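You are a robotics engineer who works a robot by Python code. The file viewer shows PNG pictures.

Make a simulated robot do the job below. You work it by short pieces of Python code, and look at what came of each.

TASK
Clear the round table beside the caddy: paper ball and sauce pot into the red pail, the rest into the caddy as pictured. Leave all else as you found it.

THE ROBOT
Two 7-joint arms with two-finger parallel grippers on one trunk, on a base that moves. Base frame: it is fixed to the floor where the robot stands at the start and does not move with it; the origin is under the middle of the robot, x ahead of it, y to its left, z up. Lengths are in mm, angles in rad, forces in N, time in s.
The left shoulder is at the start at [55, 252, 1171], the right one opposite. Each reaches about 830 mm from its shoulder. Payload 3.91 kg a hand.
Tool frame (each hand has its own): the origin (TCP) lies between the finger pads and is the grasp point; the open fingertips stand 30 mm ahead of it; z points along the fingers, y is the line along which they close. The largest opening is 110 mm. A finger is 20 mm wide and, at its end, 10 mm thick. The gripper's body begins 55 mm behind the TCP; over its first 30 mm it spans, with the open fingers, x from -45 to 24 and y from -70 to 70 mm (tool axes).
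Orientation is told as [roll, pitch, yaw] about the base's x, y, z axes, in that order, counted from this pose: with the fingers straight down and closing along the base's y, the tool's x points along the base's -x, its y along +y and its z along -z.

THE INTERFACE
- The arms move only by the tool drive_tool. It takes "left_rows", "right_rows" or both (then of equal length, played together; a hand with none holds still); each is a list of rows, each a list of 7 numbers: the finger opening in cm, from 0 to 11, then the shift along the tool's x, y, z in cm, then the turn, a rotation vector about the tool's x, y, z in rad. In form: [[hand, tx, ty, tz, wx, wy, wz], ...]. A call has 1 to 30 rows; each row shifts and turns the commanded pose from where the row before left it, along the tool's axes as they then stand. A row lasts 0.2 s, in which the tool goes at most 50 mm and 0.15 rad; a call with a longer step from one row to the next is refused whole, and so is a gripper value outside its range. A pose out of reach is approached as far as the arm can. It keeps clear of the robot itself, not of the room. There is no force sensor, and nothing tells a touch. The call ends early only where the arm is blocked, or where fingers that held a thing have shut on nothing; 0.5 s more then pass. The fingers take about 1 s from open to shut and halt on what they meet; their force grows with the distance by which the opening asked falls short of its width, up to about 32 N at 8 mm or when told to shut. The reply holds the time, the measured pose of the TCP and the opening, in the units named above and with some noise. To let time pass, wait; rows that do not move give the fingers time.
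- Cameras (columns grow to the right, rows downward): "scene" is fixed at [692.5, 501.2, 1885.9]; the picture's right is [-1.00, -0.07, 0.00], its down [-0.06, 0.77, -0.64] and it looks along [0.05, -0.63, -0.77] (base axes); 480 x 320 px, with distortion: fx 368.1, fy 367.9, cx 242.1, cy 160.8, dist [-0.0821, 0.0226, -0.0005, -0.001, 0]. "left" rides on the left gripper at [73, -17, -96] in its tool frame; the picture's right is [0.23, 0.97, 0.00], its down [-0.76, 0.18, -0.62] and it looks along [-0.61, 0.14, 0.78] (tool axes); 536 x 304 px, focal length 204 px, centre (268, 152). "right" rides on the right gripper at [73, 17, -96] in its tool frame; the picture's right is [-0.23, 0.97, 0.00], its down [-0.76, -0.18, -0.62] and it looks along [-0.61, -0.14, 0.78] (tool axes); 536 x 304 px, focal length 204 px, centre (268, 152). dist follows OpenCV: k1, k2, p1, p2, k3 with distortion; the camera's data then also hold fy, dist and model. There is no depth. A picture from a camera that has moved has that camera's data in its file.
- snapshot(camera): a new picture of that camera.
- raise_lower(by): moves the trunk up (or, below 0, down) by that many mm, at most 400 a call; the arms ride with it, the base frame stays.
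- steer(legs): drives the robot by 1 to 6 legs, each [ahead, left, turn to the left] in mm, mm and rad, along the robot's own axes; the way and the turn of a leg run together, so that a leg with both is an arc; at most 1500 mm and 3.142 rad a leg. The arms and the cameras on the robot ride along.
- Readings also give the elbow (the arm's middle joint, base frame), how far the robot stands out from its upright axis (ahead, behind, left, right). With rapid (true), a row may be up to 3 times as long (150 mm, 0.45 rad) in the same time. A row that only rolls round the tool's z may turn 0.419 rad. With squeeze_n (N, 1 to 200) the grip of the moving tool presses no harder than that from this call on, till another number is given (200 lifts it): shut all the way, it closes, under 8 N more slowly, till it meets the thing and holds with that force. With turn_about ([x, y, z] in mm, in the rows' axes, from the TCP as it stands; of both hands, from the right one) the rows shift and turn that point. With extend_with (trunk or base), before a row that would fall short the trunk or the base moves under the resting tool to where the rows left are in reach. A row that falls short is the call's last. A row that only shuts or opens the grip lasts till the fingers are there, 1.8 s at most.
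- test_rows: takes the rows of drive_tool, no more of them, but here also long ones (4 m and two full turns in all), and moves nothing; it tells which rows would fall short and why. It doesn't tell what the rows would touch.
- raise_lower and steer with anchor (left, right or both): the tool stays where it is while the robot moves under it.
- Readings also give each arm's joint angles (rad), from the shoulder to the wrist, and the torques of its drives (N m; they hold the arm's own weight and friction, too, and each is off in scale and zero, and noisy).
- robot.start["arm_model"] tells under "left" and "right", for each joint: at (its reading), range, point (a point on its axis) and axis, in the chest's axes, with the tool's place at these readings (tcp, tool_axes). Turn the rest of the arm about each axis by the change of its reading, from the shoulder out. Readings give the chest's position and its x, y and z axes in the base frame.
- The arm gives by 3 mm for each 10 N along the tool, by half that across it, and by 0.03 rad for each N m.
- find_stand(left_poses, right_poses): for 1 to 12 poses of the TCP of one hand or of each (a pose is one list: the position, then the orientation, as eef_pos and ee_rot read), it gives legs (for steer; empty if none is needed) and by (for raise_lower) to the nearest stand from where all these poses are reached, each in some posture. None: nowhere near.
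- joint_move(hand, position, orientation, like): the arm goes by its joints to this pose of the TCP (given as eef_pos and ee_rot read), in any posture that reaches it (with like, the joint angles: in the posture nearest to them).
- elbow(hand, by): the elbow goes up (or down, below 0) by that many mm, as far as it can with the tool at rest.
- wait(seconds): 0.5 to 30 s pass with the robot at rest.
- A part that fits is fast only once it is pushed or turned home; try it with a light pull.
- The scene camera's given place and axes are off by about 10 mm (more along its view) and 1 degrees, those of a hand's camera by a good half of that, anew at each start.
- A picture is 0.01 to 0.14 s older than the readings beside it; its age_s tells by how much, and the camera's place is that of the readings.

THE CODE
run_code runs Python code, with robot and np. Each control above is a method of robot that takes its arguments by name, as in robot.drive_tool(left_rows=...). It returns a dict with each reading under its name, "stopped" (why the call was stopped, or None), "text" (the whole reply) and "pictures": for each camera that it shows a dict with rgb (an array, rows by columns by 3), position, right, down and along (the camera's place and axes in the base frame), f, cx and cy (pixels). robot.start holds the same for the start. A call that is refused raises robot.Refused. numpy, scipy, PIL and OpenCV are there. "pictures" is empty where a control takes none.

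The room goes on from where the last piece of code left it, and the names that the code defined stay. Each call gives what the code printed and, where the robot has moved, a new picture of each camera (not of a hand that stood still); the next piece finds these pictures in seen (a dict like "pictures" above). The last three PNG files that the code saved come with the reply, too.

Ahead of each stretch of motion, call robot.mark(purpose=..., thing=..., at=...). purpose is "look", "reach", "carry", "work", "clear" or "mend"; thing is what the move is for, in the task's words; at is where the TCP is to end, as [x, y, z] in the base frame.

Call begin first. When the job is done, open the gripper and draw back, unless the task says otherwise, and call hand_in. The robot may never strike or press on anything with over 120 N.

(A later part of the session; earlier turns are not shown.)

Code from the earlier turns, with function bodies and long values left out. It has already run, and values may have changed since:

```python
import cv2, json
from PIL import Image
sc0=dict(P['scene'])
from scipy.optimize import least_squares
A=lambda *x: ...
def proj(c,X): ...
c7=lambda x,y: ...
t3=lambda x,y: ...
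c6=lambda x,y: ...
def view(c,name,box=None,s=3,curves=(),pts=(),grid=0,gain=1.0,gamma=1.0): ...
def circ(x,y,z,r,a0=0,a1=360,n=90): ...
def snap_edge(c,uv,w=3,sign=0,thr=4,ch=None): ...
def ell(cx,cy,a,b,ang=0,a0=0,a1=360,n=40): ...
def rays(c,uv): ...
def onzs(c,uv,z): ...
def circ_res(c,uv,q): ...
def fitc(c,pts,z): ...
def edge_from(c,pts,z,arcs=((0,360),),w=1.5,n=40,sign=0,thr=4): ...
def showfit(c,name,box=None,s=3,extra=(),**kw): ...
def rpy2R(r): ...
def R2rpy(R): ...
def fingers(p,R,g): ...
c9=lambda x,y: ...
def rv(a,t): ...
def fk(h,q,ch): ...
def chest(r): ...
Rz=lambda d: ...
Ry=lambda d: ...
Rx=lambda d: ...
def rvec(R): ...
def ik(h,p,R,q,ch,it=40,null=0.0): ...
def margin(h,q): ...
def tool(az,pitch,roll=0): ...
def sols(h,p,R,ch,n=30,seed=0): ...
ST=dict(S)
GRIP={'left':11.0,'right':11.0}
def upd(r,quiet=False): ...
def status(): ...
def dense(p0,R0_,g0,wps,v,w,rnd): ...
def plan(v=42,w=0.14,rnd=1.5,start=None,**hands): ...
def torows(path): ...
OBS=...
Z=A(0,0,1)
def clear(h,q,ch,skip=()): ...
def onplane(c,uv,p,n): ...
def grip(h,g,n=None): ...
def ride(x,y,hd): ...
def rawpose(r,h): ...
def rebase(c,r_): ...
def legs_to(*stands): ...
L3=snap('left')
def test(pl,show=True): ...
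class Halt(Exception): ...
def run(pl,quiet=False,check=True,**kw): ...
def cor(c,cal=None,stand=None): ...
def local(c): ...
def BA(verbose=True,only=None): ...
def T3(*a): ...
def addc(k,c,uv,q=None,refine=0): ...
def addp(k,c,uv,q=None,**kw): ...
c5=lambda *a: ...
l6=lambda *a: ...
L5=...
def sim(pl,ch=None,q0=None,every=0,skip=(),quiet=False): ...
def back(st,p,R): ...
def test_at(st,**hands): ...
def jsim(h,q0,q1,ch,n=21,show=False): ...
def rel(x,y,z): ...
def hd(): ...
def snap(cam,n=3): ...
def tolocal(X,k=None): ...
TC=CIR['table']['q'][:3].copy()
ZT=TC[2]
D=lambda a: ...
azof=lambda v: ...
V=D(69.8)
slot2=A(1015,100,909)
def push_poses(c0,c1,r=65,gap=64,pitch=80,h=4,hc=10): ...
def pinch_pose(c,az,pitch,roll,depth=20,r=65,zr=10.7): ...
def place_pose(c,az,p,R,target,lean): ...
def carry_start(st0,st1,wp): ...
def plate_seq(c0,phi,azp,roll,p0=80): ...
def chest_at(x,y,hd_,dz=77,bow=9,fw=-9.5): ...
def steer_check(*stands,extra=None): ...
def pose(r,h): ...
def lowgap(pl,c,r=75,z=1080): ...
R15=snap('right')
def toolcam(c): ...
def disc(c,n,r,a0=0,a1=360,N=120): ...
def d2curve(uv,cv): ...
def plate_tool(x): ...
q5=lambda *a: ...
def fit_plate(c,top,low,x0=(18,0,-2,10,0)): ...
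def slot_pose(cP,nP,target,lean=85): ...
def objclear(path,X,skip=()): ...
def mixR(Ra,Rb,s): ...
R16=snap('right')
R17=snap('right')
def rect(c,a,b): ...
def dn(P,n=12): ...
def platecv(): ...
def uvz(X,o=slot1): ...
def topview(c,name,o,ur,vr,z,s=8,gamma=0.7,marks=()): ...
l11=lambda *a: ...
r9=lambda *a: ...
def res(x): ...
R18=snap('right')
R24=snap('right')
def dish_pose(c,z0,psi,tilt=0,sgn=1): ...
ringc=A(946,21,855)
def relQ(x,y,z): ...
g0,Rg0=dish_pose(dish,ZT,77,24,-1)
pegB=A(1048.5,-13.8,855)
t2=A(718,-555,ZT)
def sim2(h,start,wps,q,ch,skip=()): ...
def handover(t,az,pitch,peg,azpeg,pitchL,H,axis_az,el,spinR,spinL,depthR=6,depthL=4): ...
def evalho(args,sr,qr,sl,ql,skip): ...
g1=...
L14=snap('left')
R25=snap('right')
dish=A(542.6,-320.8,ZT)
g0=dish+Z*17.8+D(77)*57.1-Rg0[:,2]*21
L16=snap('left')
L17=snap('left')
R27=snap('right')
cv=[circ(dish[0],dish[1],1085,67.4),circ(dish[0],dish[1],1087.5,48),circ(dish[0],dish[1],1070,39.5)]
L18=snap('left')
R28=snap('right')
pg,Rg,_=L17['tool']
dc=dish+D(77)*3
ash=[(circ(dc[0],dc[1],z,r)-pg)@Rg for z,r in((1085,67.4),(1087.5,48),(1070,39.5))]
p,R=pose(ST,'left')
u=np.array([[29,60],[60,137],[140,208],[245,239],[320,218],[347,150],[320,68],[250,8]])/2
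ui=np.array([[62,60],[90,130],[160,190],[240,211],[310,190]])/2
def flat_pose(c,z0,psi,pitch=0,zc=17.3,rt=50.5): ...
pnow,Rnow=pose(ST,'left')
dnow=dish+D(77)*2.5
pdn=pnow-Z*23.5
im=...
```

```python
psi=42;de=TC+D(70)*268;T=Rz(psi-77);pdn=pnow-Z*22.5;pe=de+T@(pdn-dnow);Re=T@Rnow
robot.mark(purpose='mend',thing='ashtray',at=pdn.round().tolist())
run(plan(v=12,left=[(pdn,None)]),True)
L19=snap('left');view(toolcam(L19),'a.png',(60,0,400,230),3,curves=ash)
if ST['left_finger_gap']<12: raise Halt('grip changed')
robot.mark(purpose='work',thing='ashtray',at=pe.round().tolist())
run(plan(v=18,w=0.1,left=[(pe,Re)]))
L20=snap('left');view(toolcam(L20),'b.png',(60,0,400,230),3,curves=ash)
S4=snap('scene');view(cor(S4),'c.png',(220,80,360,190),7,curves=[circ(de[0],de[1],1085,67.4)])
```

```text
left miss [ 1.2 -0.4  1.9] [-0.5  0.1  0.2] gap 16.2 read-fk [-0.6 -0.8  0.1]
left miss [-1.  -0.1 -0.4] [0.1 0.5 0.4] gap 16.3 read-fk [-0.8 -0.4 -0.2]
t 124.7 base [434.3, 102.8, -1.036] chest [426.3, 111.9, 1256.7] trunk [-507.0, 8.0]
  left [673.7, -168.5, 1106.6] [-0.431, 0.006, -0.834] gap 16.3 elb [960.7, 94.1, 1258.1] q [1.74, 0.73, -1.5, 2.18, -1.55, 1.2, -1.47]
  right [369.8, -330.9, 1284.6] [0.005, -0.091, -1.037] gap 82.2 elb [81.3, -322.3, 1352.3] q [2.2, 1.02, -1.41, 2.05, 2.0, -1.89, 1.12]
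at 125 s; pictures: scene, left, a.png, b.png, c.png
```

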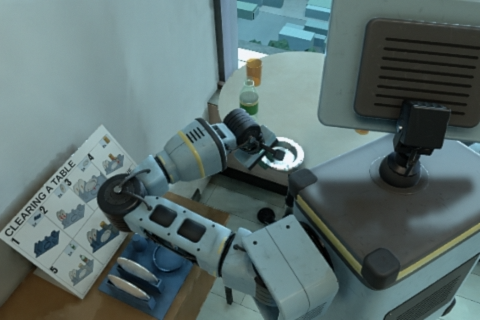

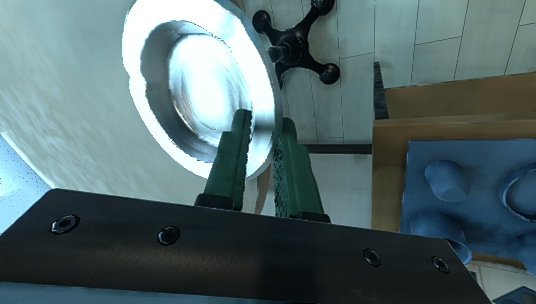

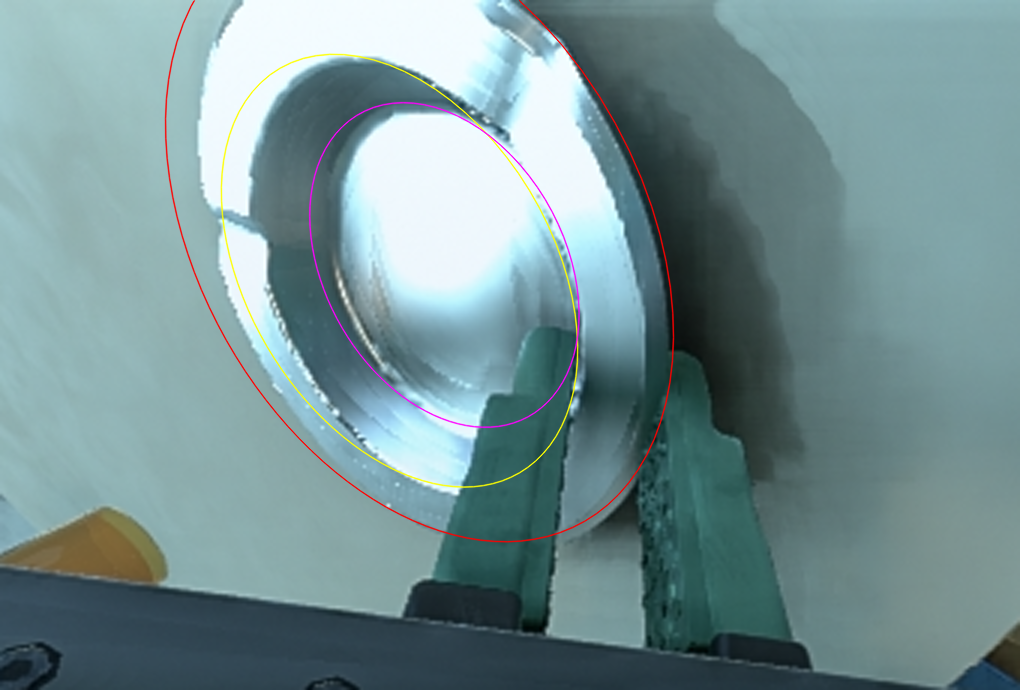

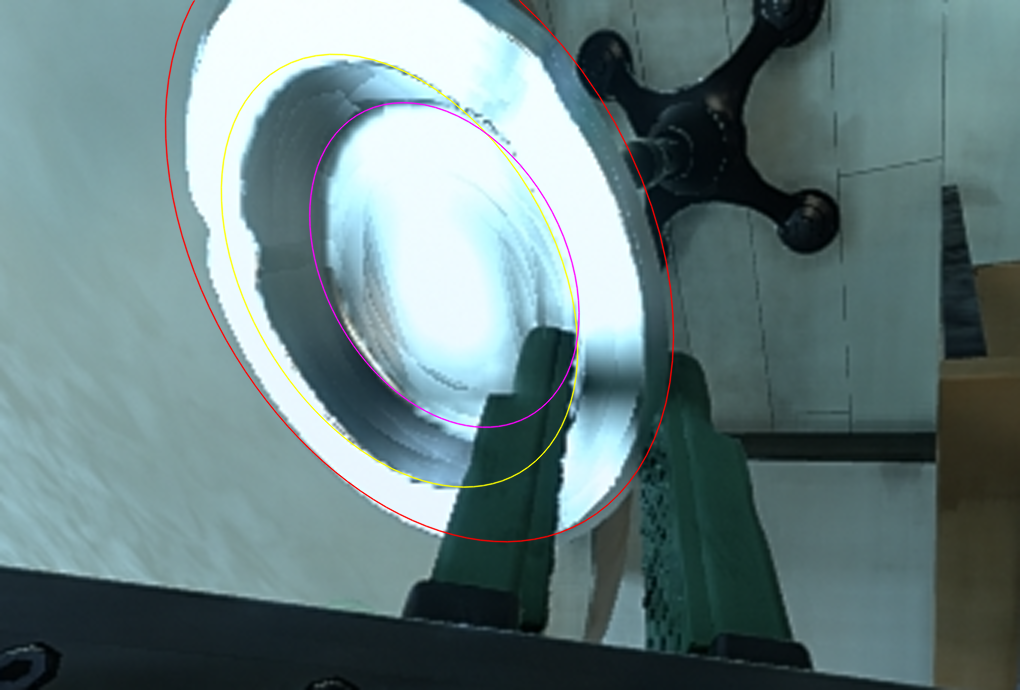

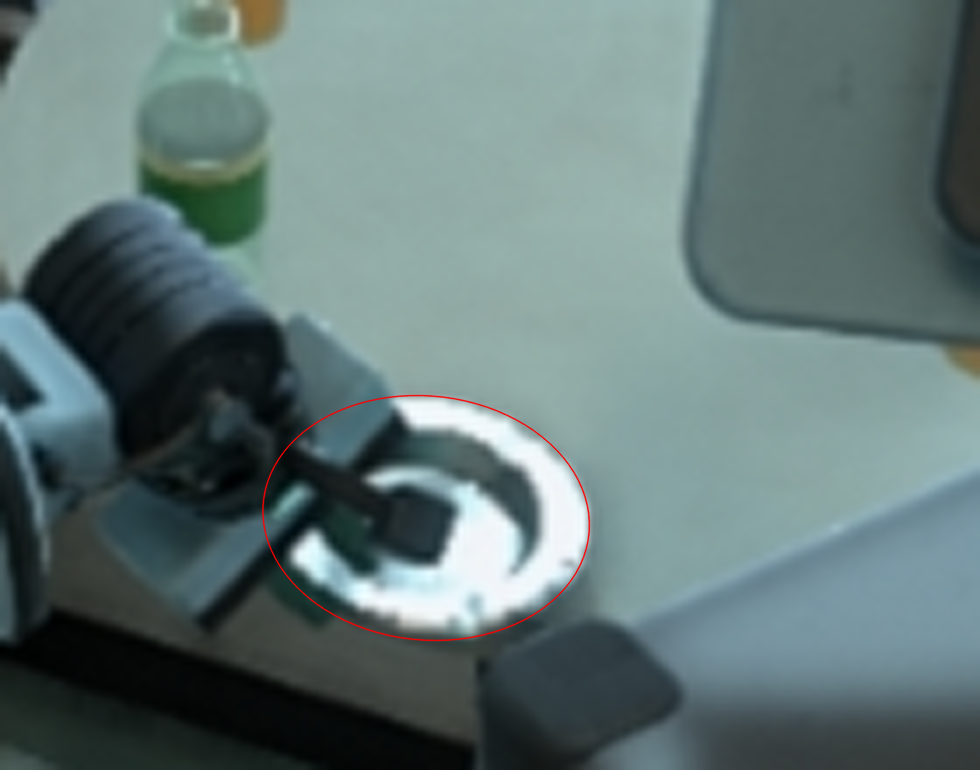

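```python
bottle=A(726,-360,ZT);holder=A(997.3,-122.6,855)
print('bottle',fitc(cor(R25),T3(1317,365,1345,325,1395,304,1425,307,1325,385),ZT),fitc(cor(L5),T3(295,384,340,378,390,398,412,432),ZT),fitc(cor(L3),T3(722,560,740,528,775,521,812,535,822,560),ZT))
for stc_ in[(365,125,-56),(350,135,-52),(340,150,-58),(370,150,-62),(330,120,-45)]:
    start,ch=ride(*stc_);p,R,_=start['left'];start['left']=(p-R[:,2]*35,R,3);print(stc_)
    f0,Rf0=flat_pose(de,ZT,psi);f1,Rf1=flat_pose(ringc,855,145,3,21.5)
    r_=sim(plan(start=start,left=[(f0-Rf0[:,2]*50+Z*30,Rf0),(f0-Rf0[:,2]*35,Rf0),(f0,None)]),ch,skip=('table',))
    r_=sim(plan(start={'left':(f0,Rf0,0)},left=[(f0+Z*45,None),(A(800,-130,1115),mixR(Rf0,Rf1,.4)),(A(880,0,1000),mixR(Rf0,Rf1,.8)),(f1+Z*70,Rf1),(f1,None),(f1-Rf1[:,2]*45,None)]),ch,r_)
    for h,p,R,q in[('right',t2+Z*78,tool(-42,40),[1.5,.3,-1.3,.8,1.5,-1,0]),('left',bottle+Z*130,tool(-75,45),[1.5,.2,-1.3,1.2,-1.5,1,-2]),('left',pegB+Z*180,tool(-30,90),[1.5,.8,-1.3,1.2,-1.5,1.3,-2])]:
        q,e=ik(h,p,R,q,ch,100);print('    ',h,q.round(2),round(e,3))
```

```text
bottle [ 727.157 -360.217 1067.865   28.575] [ 727.445 -359.518 1067.865   27.875] [ 731.441 -358.9   1067.865   30.233]
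(365, 125, -56)
left rows 12 err 0.001 margin 0.03 q2min 0.70 clear (74, 'fore/plates') q [ 0.54  0.7  -0.49  1.91 -1.01  0.85 -2.76] elb [ 814.  271. 1019.]
left rows 19 err 0.001 margin 0.19 q2min -0.18 clear (26, 'body/side') q [-0.49 -0.1   0.26  2.05 -2.44 -0.14 -2.18] elb [457. 390. 971.]
     right [ 1.71  0.1  -1.44  0.65  1.14 -0.81  0.42] 0.0
     left [ 1.9   0.36 -1.58  1.51 -2.02  1.12 -2.2 ] 0.0
     left [ 1.57  1.07 -1.41  1.3  -1.65  1.57 -2.46] 0.0
(350, 135, -52)
left rows 12 err 0.001 margin 0.03 q2min 0.56 clear (83, 'fore/plates') q [ 0.62  0.56 -0.49  1.77 -1.07  0.99 -2.75] elb [ 777.  264. 1007.]
left rows 19 err 0.001 margin 0.15 q2min -0.15 clear (26, 'body/side') q [-0.38 -0.08  0.24  2.   -2.47 -0.07 -2.19] elb [446. 383. 953.]
     right [ 1.71  0.16 -1.44  0.64  1.13 -0.81  0.43] 0.0
     left [ 1.88  0.25 -1.56  1.35 -1.99  1.07 -2.32] 0.0
     left [ 1.6   0.88 -1.43  1.08 -1.66  1.57 -2.57] 0.0
(340, 150, -58)
left rows 12 err 0.001 margin 0.03 q2min 0.67 clear (80, 'fore/plates') q [ 0.57  0.67 -0.44  1.81 -1.    0.92 -2.78] elb [ 793.  269. 1018.]
left rows 19 err 0.001 margin 0.15 q2min -0.18 clear (26, 'body/side') q [-0.4  -0.13  0.33  2.01 -2.46 -0.08 -2.18] elb [448. 385. 957.]
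     right [ 1.72 -0.18 -1.76  0.11  1.79 -0.71  0.01] 0.181
     left [ 1.88  0.37 -1.56  1.39 -2.    1.09 -2.29] 0.0
     left [ 1.58  1.02 -1.41  1.13 -1.65  1.57 -2.54] 0.0
(370, 150, -62)
left rows 12 err 0.001 margin 0.03 q2min 0.73 clear (69, 'fore/plates') q [ 0.46  0.73 -0.4   1.95 -1.04  0.8  -2.74] elb [ 831.  271. 1018.]
left rows 19 err 0.001 margin 0.14 q2min -0.26 clear (26, 'body/side') q [-0.51 -0.19  0.31  2.07 -2.45 -0.17 -2.2 ] elb [462. 394. 977.]
     right [ 1.73 -0.2  -1.77  0.14  1.82 -0.7  -0.03] 0.155
     left [ 1.91  0.43 -1.6   1.52 -2.04  1.14 -2.16] 0.0
     left [ 1.54  1.19 -1.4   1.38 -1.64  1.56 -2.4 ] 0.0
(330, 120, -45)
left rows 12 err 0.000 margin 0.03 q2min 0.42 clear (94, 'fore/plates') q [ 0.7   0.42 -0.49  1.63 -1.1   1.15 -2.76] elb [ 729.  250. 1003.]
left rows 19 err 0.001 margin 0.19 q2min -0.06 clear (26, 'body/side') q [-0.28  0.01  0.18  1.93 -2.45 -0.01 -2.18] elb [438. 376. 939.]
     right [ 1.71  0.37 -1.48  0.92  1.01 -0.89  0.66] 0.0
     left [ 1.85  0.14 -1.52  1.23 -1.94  1.03 -2.45] 0.0
     left [ 1.64  0.62 -1.45  0.75 -1.67  1.56 -2.76] 0.001
at 125 s; pictures: none, as the robot has not moved
```

```python
stQ=(350,122,-51);chQ=chest_at(*stQ)
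f0,Rf0=flat_pose(de,ZT,psi);f1,Rf1=flat_pose(ringc,855,145,3,21.5)
carry=[(f0+Z*45,Rf0),(A(800,-130,1115),mixR(Rf0,Rf1,.4)),(A(880,0,1000),mixR(Rf0,Rf1,.8)),(f1+Z*70,Rf1),(f1,Rf1),(f1-Rf1[:,2]*45,Rf1)]
if not test_at(stQ,left=[(f0-Rf0[:,2]*50+Z*30,Rf0),(f0,Rf0)]+carry): raise Halt
p,R=pose(ST,'left')
robot.mark(purpose='clear',thing='ashtray',at=(p-R[:,2]*45).round().tolist())
grip('left',3.0)
run(plan(v=30,left=[(p-R[:,2]*45,None)]),True)
robot.mark(purpose='reach',thing='ashtray',at=f0.round().tolist())
L=steer_check(stQ);upd(robot.steer(legs=L),True)
pl=plan(left=[(f0-Rf0[:,2]*48+Z*22,Rf0,2.6),(f0-Rf0[:,2]*34,Rf0)]);sim(pl,skip=('table',));print(lowgap(pl['left'],de,75,1088));run(pl)
L21=snap('left');S5=snap('scene')
cv=[circ(de[0],de[1],1085,67.4),circ(de[0],de[1],1087.5,48),circ(de[0],de[1],1068,40)]
view(cor(L21),'a.png',(150,0,420,210),5,curves=cv+fingers(f0,Rf0,2));view(cor(L21),'b.png',(150,0,420,210),5,gamma=0.7,grid=10);view(cor(S5),'c.png',(220,80,360,190),5,curves=cv[:1])
```

```text
every row is in reach
left gap 30.4 pos [673.5, -168.8, 1105.2]
left miss [1.2 1.2 0.8] [ 0.1 -0.1  0. ] gap 30.4 read-fk [-0.4 -0.8 -0.2]
[[-63.96, -58.29, 0.15]] {'left': (122, 'body/bottle'), 'left tips': (64, 'table'), 'right': (184, 'body/t1'), 'right tips': (103, 't1'), 'axis-table': 276, 'axis-side': 414}
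left rows 11 err 0.000 margin 0.03 q2min 0.61 clear (82, 'fore/plates') q [ 0.57  0.61 -0.4   1.78 -1.01  1.07 -2.77] elb [ 774.  280. 1009.]
[140, 140, 139, None, 44, 44, None, None, None, None, None, None]
left miss [ 1.2  0.9 -0.2] [-0.2  0.2 -0. ] gap 27.1 read-fk [-0.6  0.3  0. ]
t 130.8 base [345.9, 120.1, -0.892] chest [340.4, 129.9, 1257.5] trunk [-506.0, 8.0]
  left [713.6, -133.7, 1085.0] [-1.576, -0.001, -0.839] gap 27.1 elb [827.4, 297.3, 1067.8] q [0.77, 0.83, -0.78, 1.78, -0.65, 0.86, -3.02]
  right [349.9, -315.0, 1284.2] [0.006, -0.091, -0.892] gap 82.2 elb [58.7, -350.8, 1349.4] q [2.21, 1.02, -1.41, 2.05, 2.0, -1.9, 1.12]
at 131 s; pictures: scene, right, left, a.png, b.png, c.png
```

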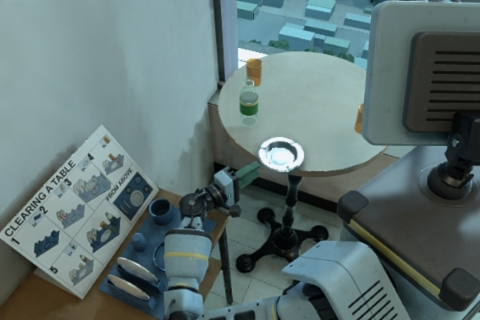

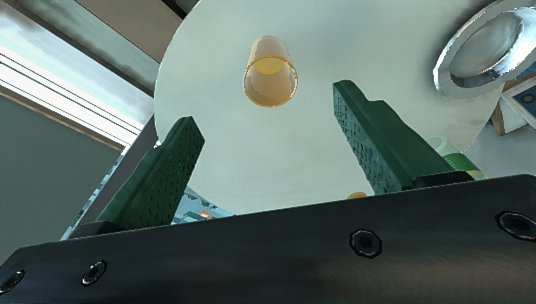

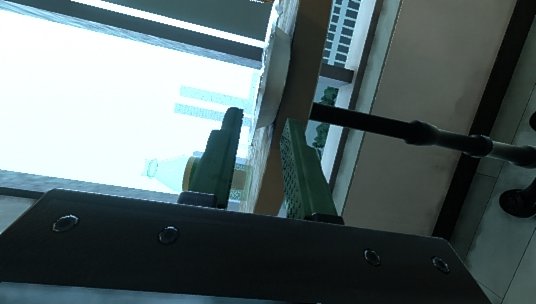

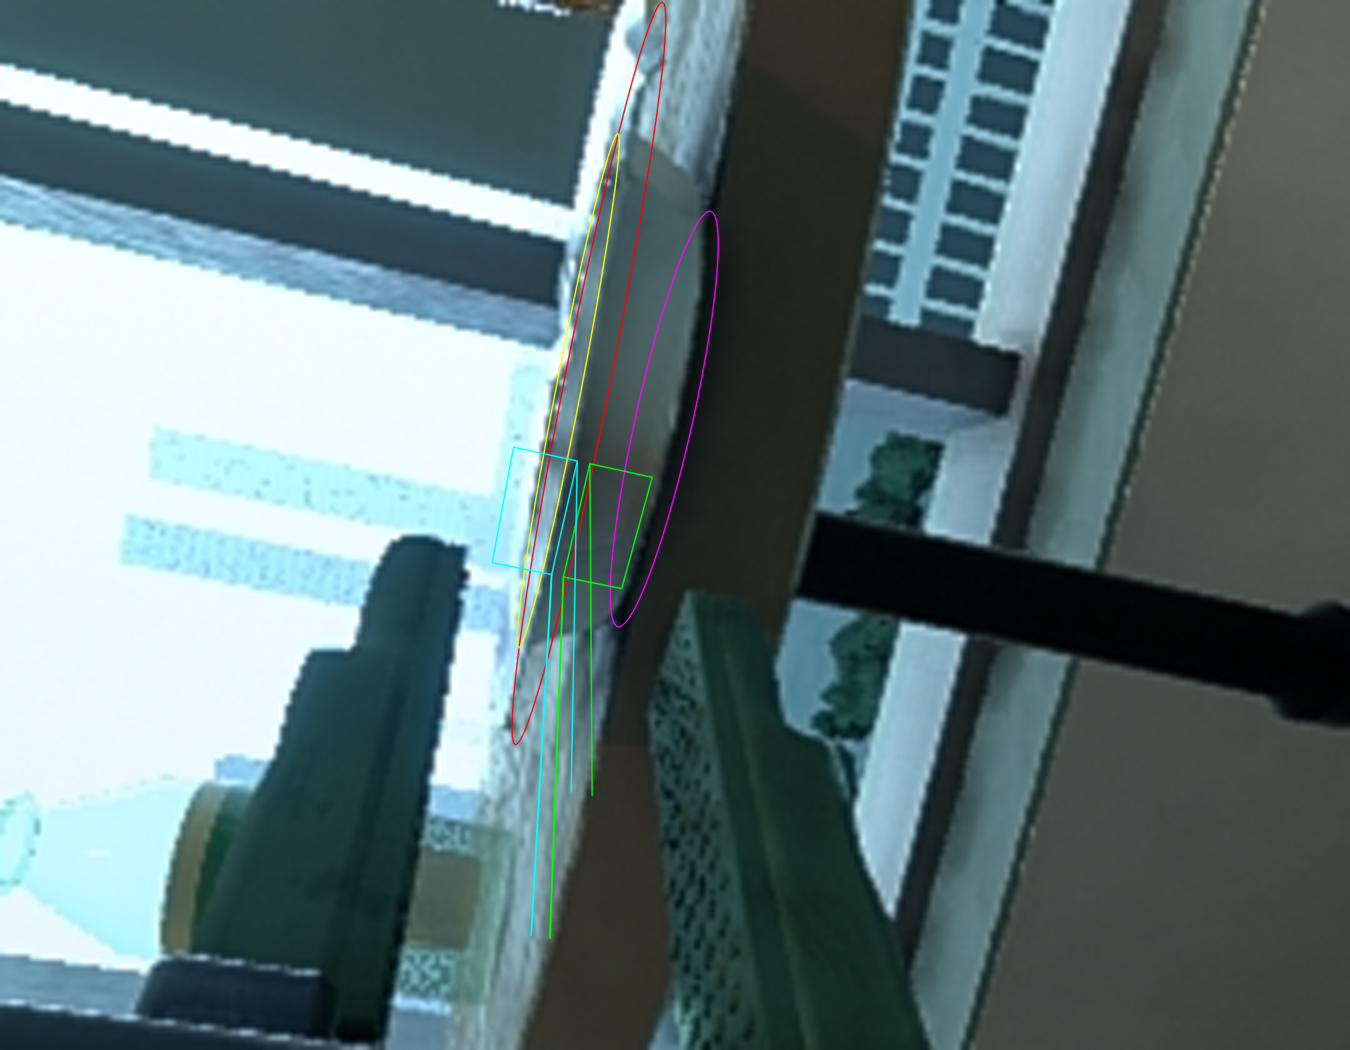

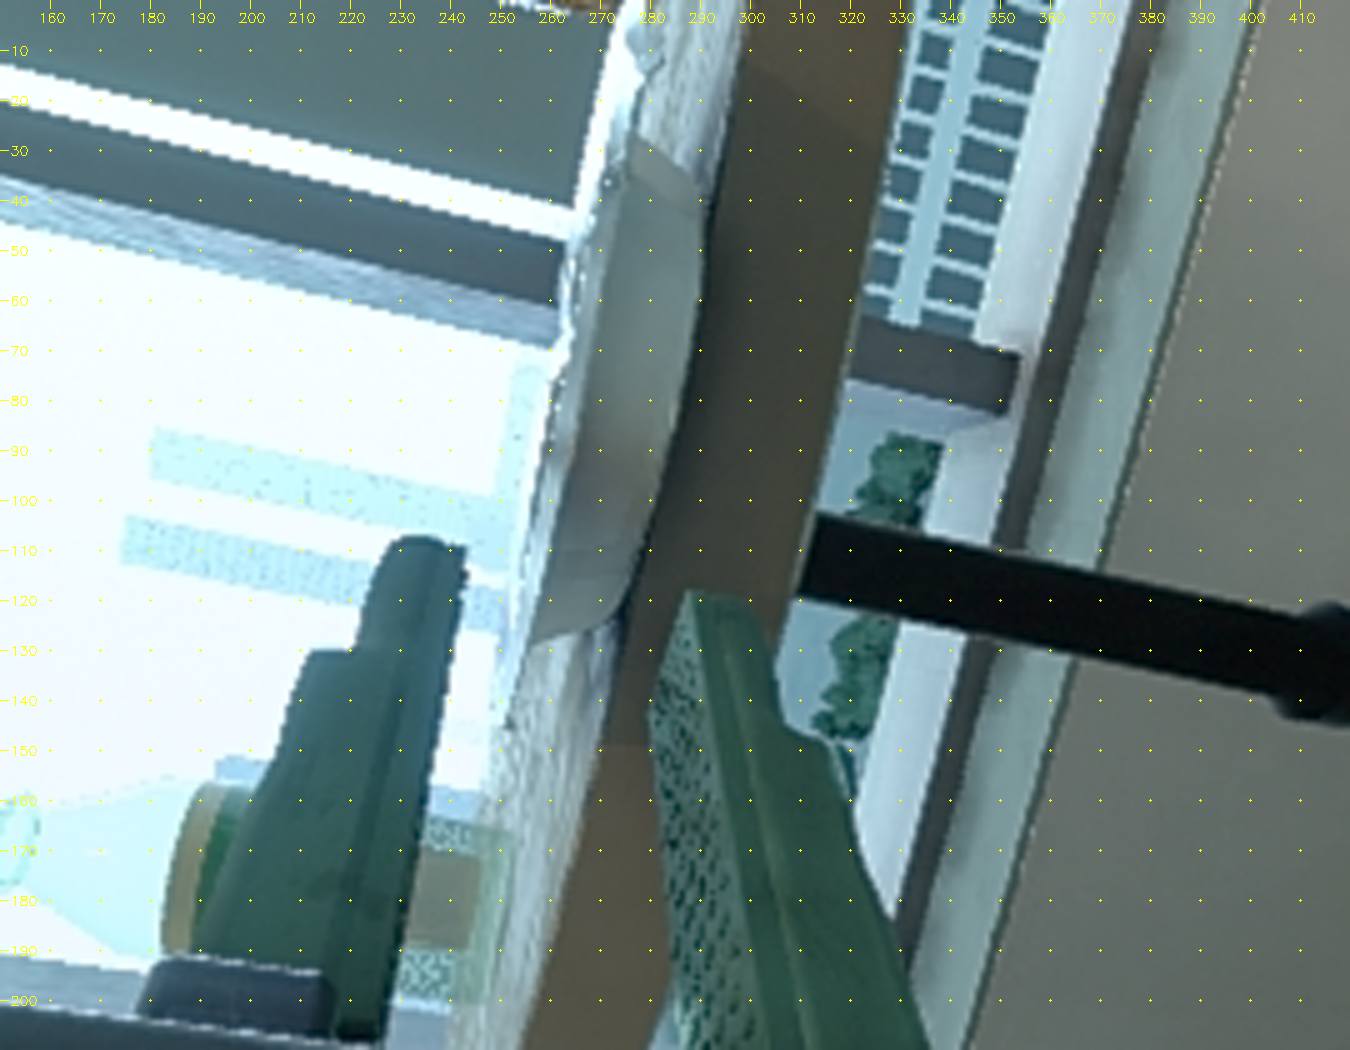

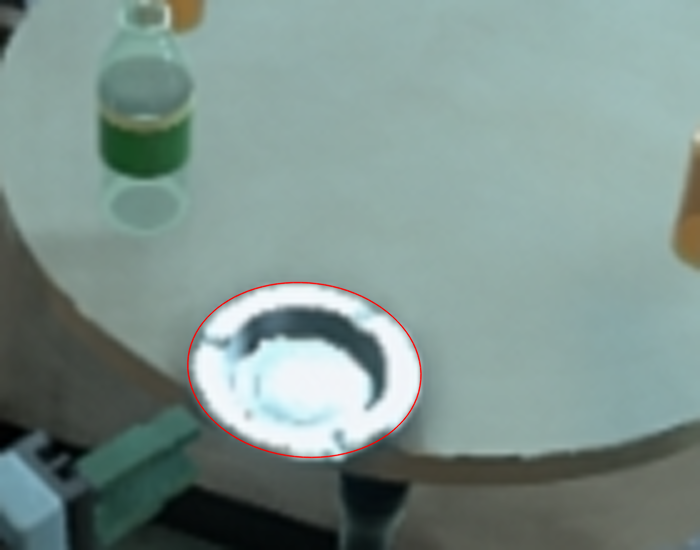

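```python
f0,Rf0=flat_pose(de+A(0,1,0),ZT,psi,zc=20,rt=50.5)
run(plan(v=16,left=[(f0,Rf0)]),True)
L22=snap('left')
g=grip('left',0,200)
L23=snap('left')
robot.mark(purpose='carry',thing='ashtray',at=f1.round().tolist())
p,R=pose(ST,'left');run(plan(v=16,left=[(p+Z*40,None)]))
L24=snap('left');S6=snap('scene');R29=snap('right')
im=np.hstack([cv2.resize(c['rgb'][0:200,200:330],None,fx=4,fy=4,interpolation=cv2.INTER_CUBIC) for c in(L22,L23,L24)]);Image.fromarray((255*(im/255)**.7).astype(np.uint8)).save('a.png')
pg,Rg,_=L22['tool'];ash=[(circ(de[0],de[1]+1,z,r)-pg)@Rg for z,r in((1086.5,67.4),(1089,48),(1069.5,40))]
p,R=pose(ST,'left');cv=[p+a@R.T for a in ash]
view(cor(S6),'b.png',(200,80,340,200),7,curves=cv[:2]);view(cor(R29),'c.png',(380,0,536,140),6,curves=cv)
```

```text
left miss [ 0.1 -0.5  0.9] [ 0.3 -0.3 -0.1] gap 27.1 read-fk [-0.3  0.6 -0.3]
left gap 1.9 pos [687.6, -158.7, 1088.6]
left miss [ 0.1  1.8 -0.3] [ 0.2 -0.1  0. ] gap 1.6 read-fk [-0.9  0.2 -0.1]
t 133.6 base [345.9, 120.1, -0.892] chest [340.1, 130.1, 1257.9] trunk [-506.0, 8.0]
  left [686.7, -156.2, 1128.6] [-1.562, 0.0, -0.839] gap 1.6 elb [816.9, 269.0, 1057.0] q [0.78, 0.73, -0.67, 1.86, -0.9, 0.84, -2.73]
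  right [349.9, -315.2, 1283.8] [0.006, -0.091, -0.892] gap 82.2 elb [61.0, -350.1, 1347.6] q [2.2, 1.02, -1.41, 2.05, 2.0, -1.89, 1.12]
at 134 s; pictures: scene, left, a.png, b.png, c.png
```

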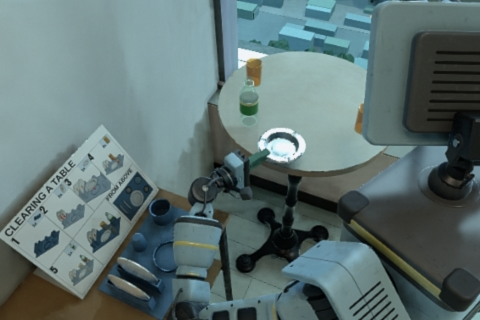

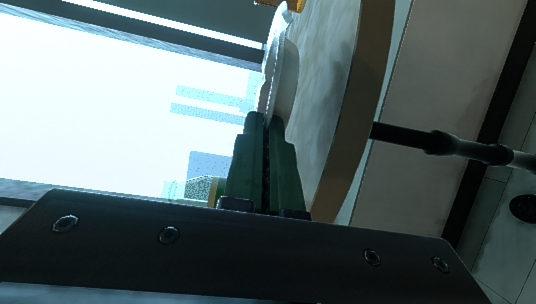

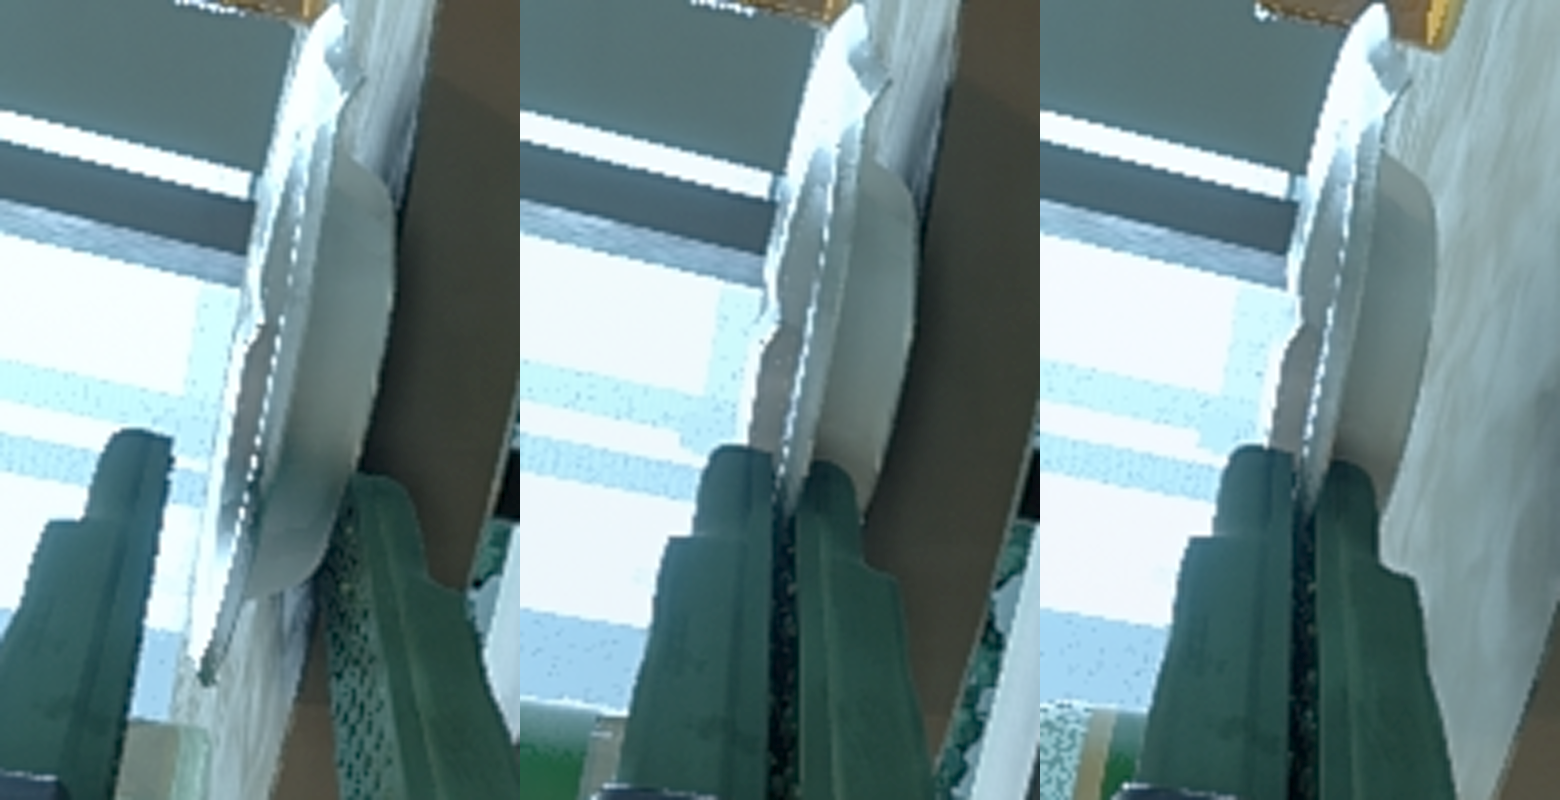

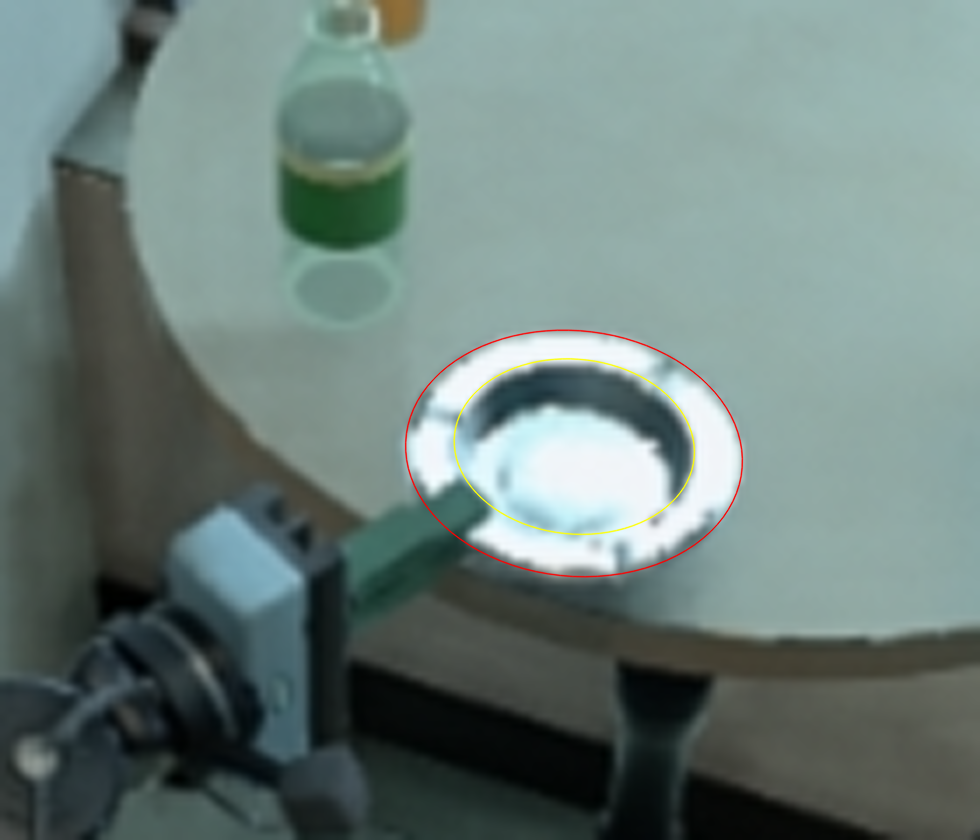

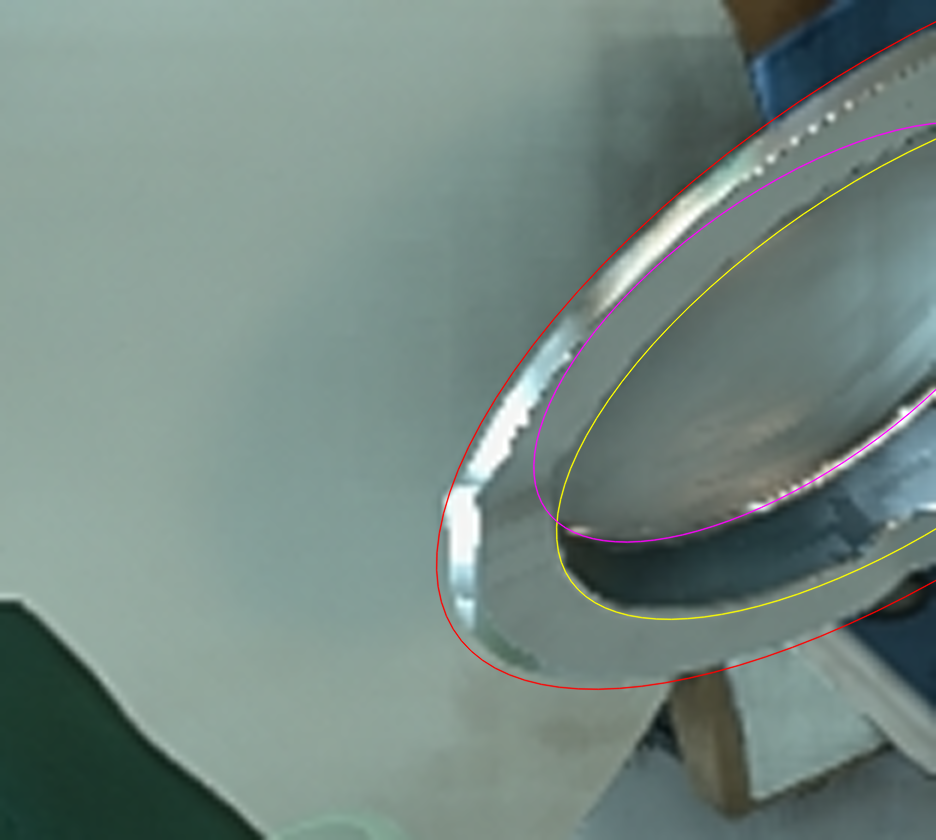

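```python
ringc=A(946.5,20.7,855)
f1,Rf1=flat_pose(ringc,855,146,1,23.5,rt=50)
pl=plan(v=36,w=0.125,left=[(A(800,-130,1120),mixR(Rf0,Rf1,.4)),(A(880,5,1005),mixR(Rf0,Rf1,.8)),(f1+Z*85,Rf1),(f1+Z*24,None,None,0.7)])
sim(pl);print(objclear(pl['left'],np.vstack(ash)[::3],skip=('plates',)),max(((p+ash[0]@R.T-slot2)@V).max() for p,R,g in pl['left']))
run(pl)
L25=snap('left');S7=snap('scene',6)
p,R=pose(ST,'left');cv=[p+a@R.T for a in ash];rg_=[circ(ringc[0],ringc[1],865,51.7),circ(ringc[0],ringc[1],855,51.7)]
view(cor(L25),'a.png',(150,0,420,210),5,curves=cv+rg_,gamma=0.7);view(cor(S7),'b.png',(100,190,250,320),7,curves=cv[:2]+rg_[:1],gamma=0.8)
```

```text
left rows 19 err 0.001 margin 0.17 q2min -0.16 clear (24, 'body/side') q [-0.25 -0.09  0.29  1.98 -2.5   0.01 -2.18] elb [466. 340. 938.]
(18, 'pegB') -31.138238298849384
left miss [-0.9 -2.3 -2.1] [ 0.1  0.1 -0.2] gap 1.6 read-fk [-0.8 -1.  -0.7]
t 137.8 base [345.9, 120.1, -0.892] chest [340.1, 130.2, 1257.9] trunk [-506.0, 8.0]
  left [878.4, 62.2, 900.2] [-1.551, 0.001, 0.973] gap 1.6 elb [812.0, 397.9, 1093.0] q [0.55, 1.11, -1.44, 1.97, -1.02, -1.44, -2.56]
  right [350.0, -315.1, 1283.9] [0.006, -0.091, -0.892] gap 82.2 elb [61.0, -350.1, 1347.6] q [2.2, 1.02, -1.41, 2.05, 2.0, -1.89, 1.12]
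at 138 s; pictures: scene, left, a.png, b.png
```

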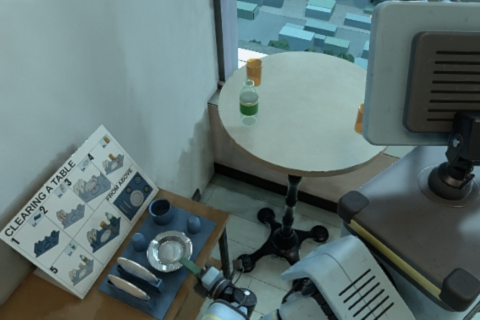

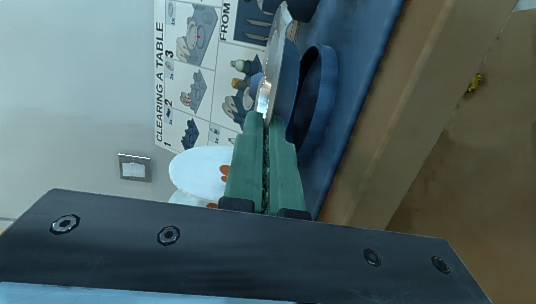

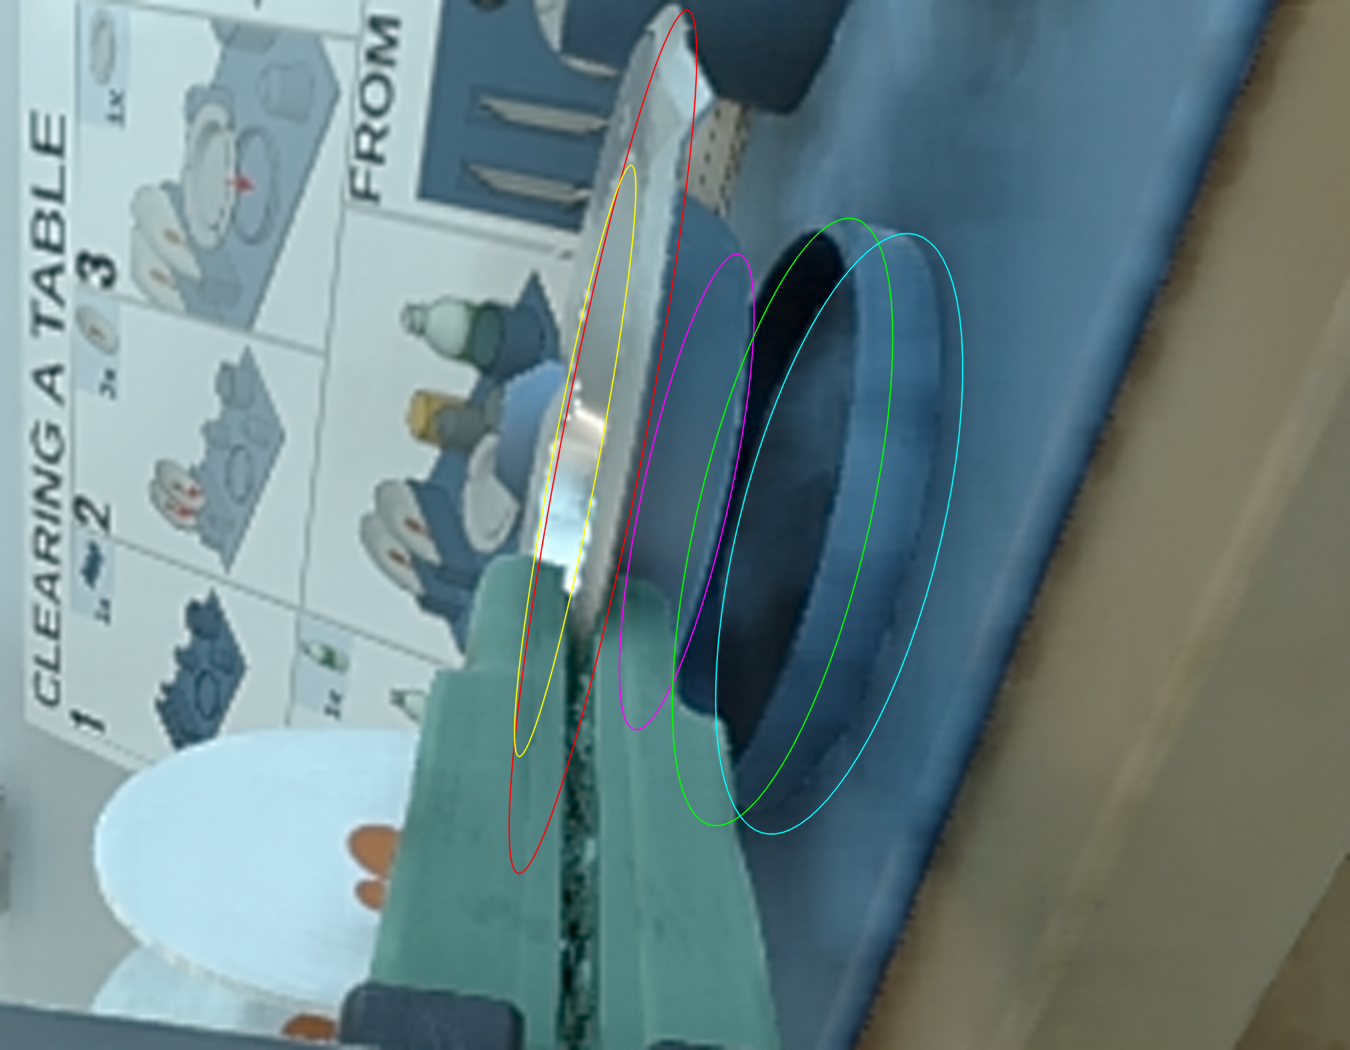

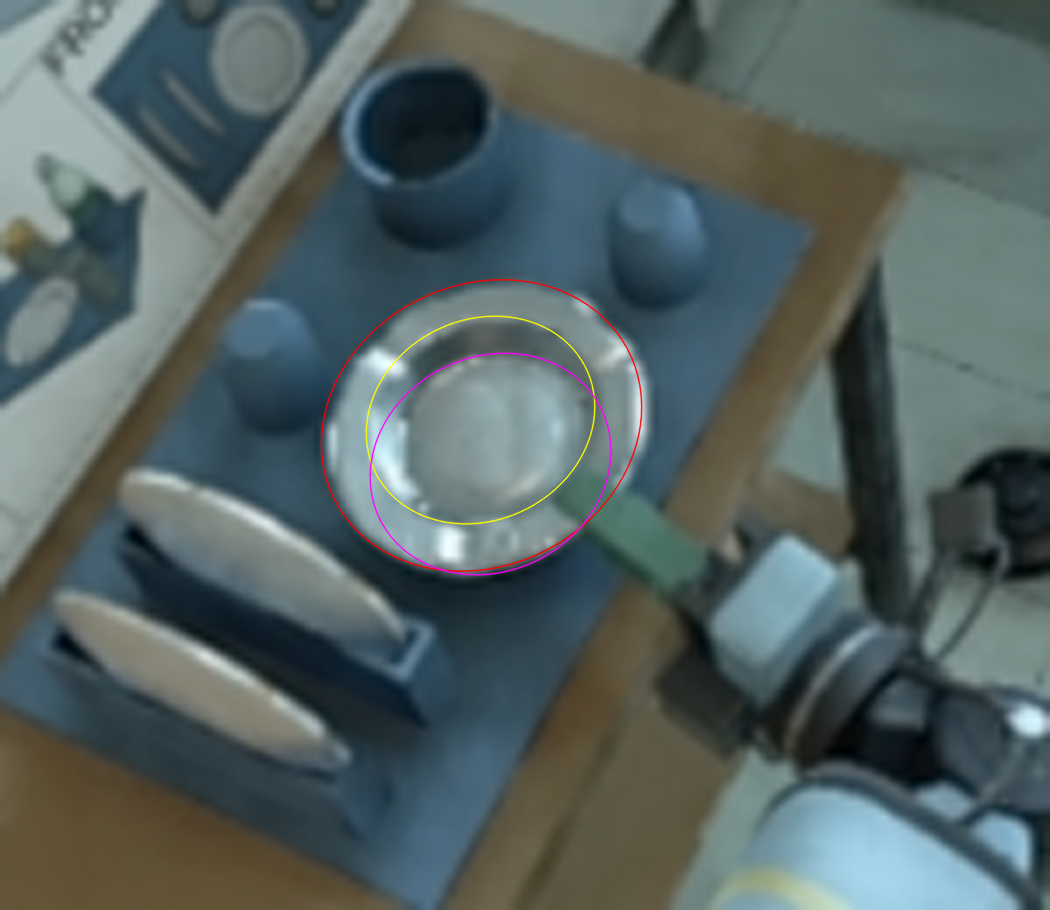

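```python
cc=cor(L25)
f=least_squares(lambda x:np.r_[circ_res(cc,q5(905,232,938,320,931,480,892,640,832,760,770,812),A(x[0],x[1],x[2],51.7)),circ_res(cc,q5(820,230,857,300,846,460,815,590,770,715,770,275),A(x[0],x[1],x[3],48.3))],[946,21,855,865]);print('ring by hand cam',f.x,f.fun.round(1));ringH=f.x
s7=lambda *a:np.array(a,float).reshape(-1,2)/7+A(100,190)
p,R=pose(ST,'left');ca=(p+ash[0][:-1]@R.T).mean(0);print('model',ca,'bottom',(p+ash[2][:-1]@R.T).mean(0))
e=snap_edge(S7,proj(cor(S7),circ(ca[0]-2,ca[1]+1,ca[2],67.4,170,480,40)),2);print('ashtray by scene',fitc(cor(S7),e,ca[2]))
print('ring by scene',fitc(cor(sc0),[c9(566,645),c9(735,500),c9(875,625),c9(695,778)],865))
d_=np.abs(S7['rgb'].astype(float)-S4['rgb'])[190:320,80:230];Image.fromarray(np.hstack([cv2.resize(x,None,fx=3.5,fy=3.5,interpolation=cv2.INTER_CUBIC) for x in(S4['rgb'][190:320,80:230],S7['rgb'][190:320,80:230],np.clip(d_*4,0,255).astype(np.uint8))])).save('a.png')
```

```text
ring by hand cam [950.152  18.312 856.307 867.259] [ 0.6  0.9  0.  -0.8 -0.5  0.6 -0.7 -0.2 -0.   0.1 -0.4 -0.5]
model [945.364  17.694 897.723] bottom [945.184  17.804 880.724]
ashtray by scene [941.99   18.86  897.723  66.049]
ring by scene [946.829  19.827 865.     51.122]
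at 138 s; pictures: a.png
```

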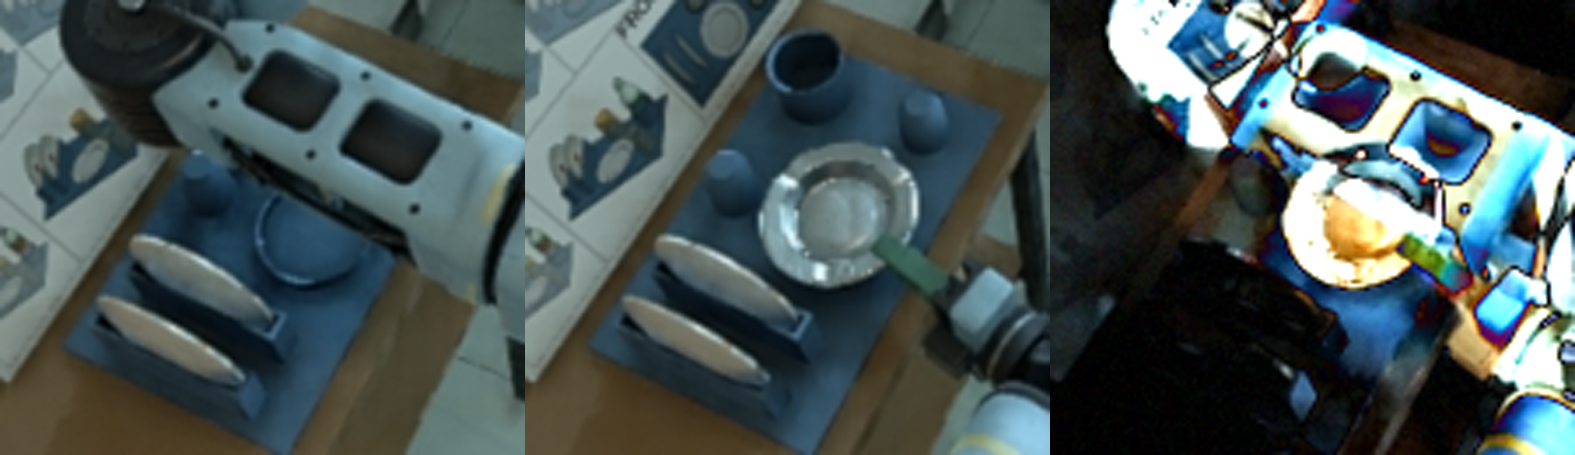

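```python
p,R=pose(ST,'left');dl=A(5,0.7,0)
run(plan(v=10,left=[(p+dl-Z*7,None),(p+dl-Z*19.5,None)]),True)
L26=snap('left');view(L26,'a.png',(150,0,420,210),4,gamma=0.7)
p2,R2=pose(ST,'left')
if abs(p2[2]-(p[2]-19.5))>2.5: raise Halt('height')
robot.mark(purpose='clear',thing='ashtray',at=(p2-R2[:,2]*42+Z*3).round().tolist())
upd(robot.drive_tool(left_rows=[[1.25,*(R2.T@(Z*3.4)/10).tolist(),0,0,0],[1.25,0,0,0,0,0,0]]),True);GRIP['left']=1.25
L27=snap('left')
p3,_=pose(ST,'left')
run(plan(v=12,left=[(p3+D(146)*42,None)]))
L28=snap('left');view(L28,'b.png',(150,0,420,210),4,gamma=0.7)
S8=snap('scene',6);view(cor(S8),'c.png',(100,190,250,320),7,curves=[circ(946.8,20,872.5,67)],gamma=0.8)
```

```text
left miss [-0.9  0.   0.1] [-0.2  0.1  0.3] gap 1.6 read-fk [-0.8 -0.4 -0.2]
left miss [0.1 0.4 0.3] [ 0.1  0.2 -0. ] gap 12.4 read-fk [-0.9 -0.1  0.2]
t 141.4 base [345.9, 120.1, -0.892] chest [339.9, 129.9, 1257.1] trunk [-506.0, 8.0]
  left [848.0, 88.1, 885.3] [-1.549, 0.005, 0.977] gap 12.4 elb [804.3, 406.4, 1082.6] q [0.47, 1.09, -1.47, 1.99, -1.09, -1.52, -2.54]
  right [349.9, -315.2, 1283.8] [0.006, -0.091, -0.892] gap 82.2 elb [61.0, -350.1, 1347.6] q [2.2, 1.02, -1.41, 2.05, 2.0, -1.89, 1.12]
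at 141 s; pictures: scene, left, a.png, b.png, c.png
```

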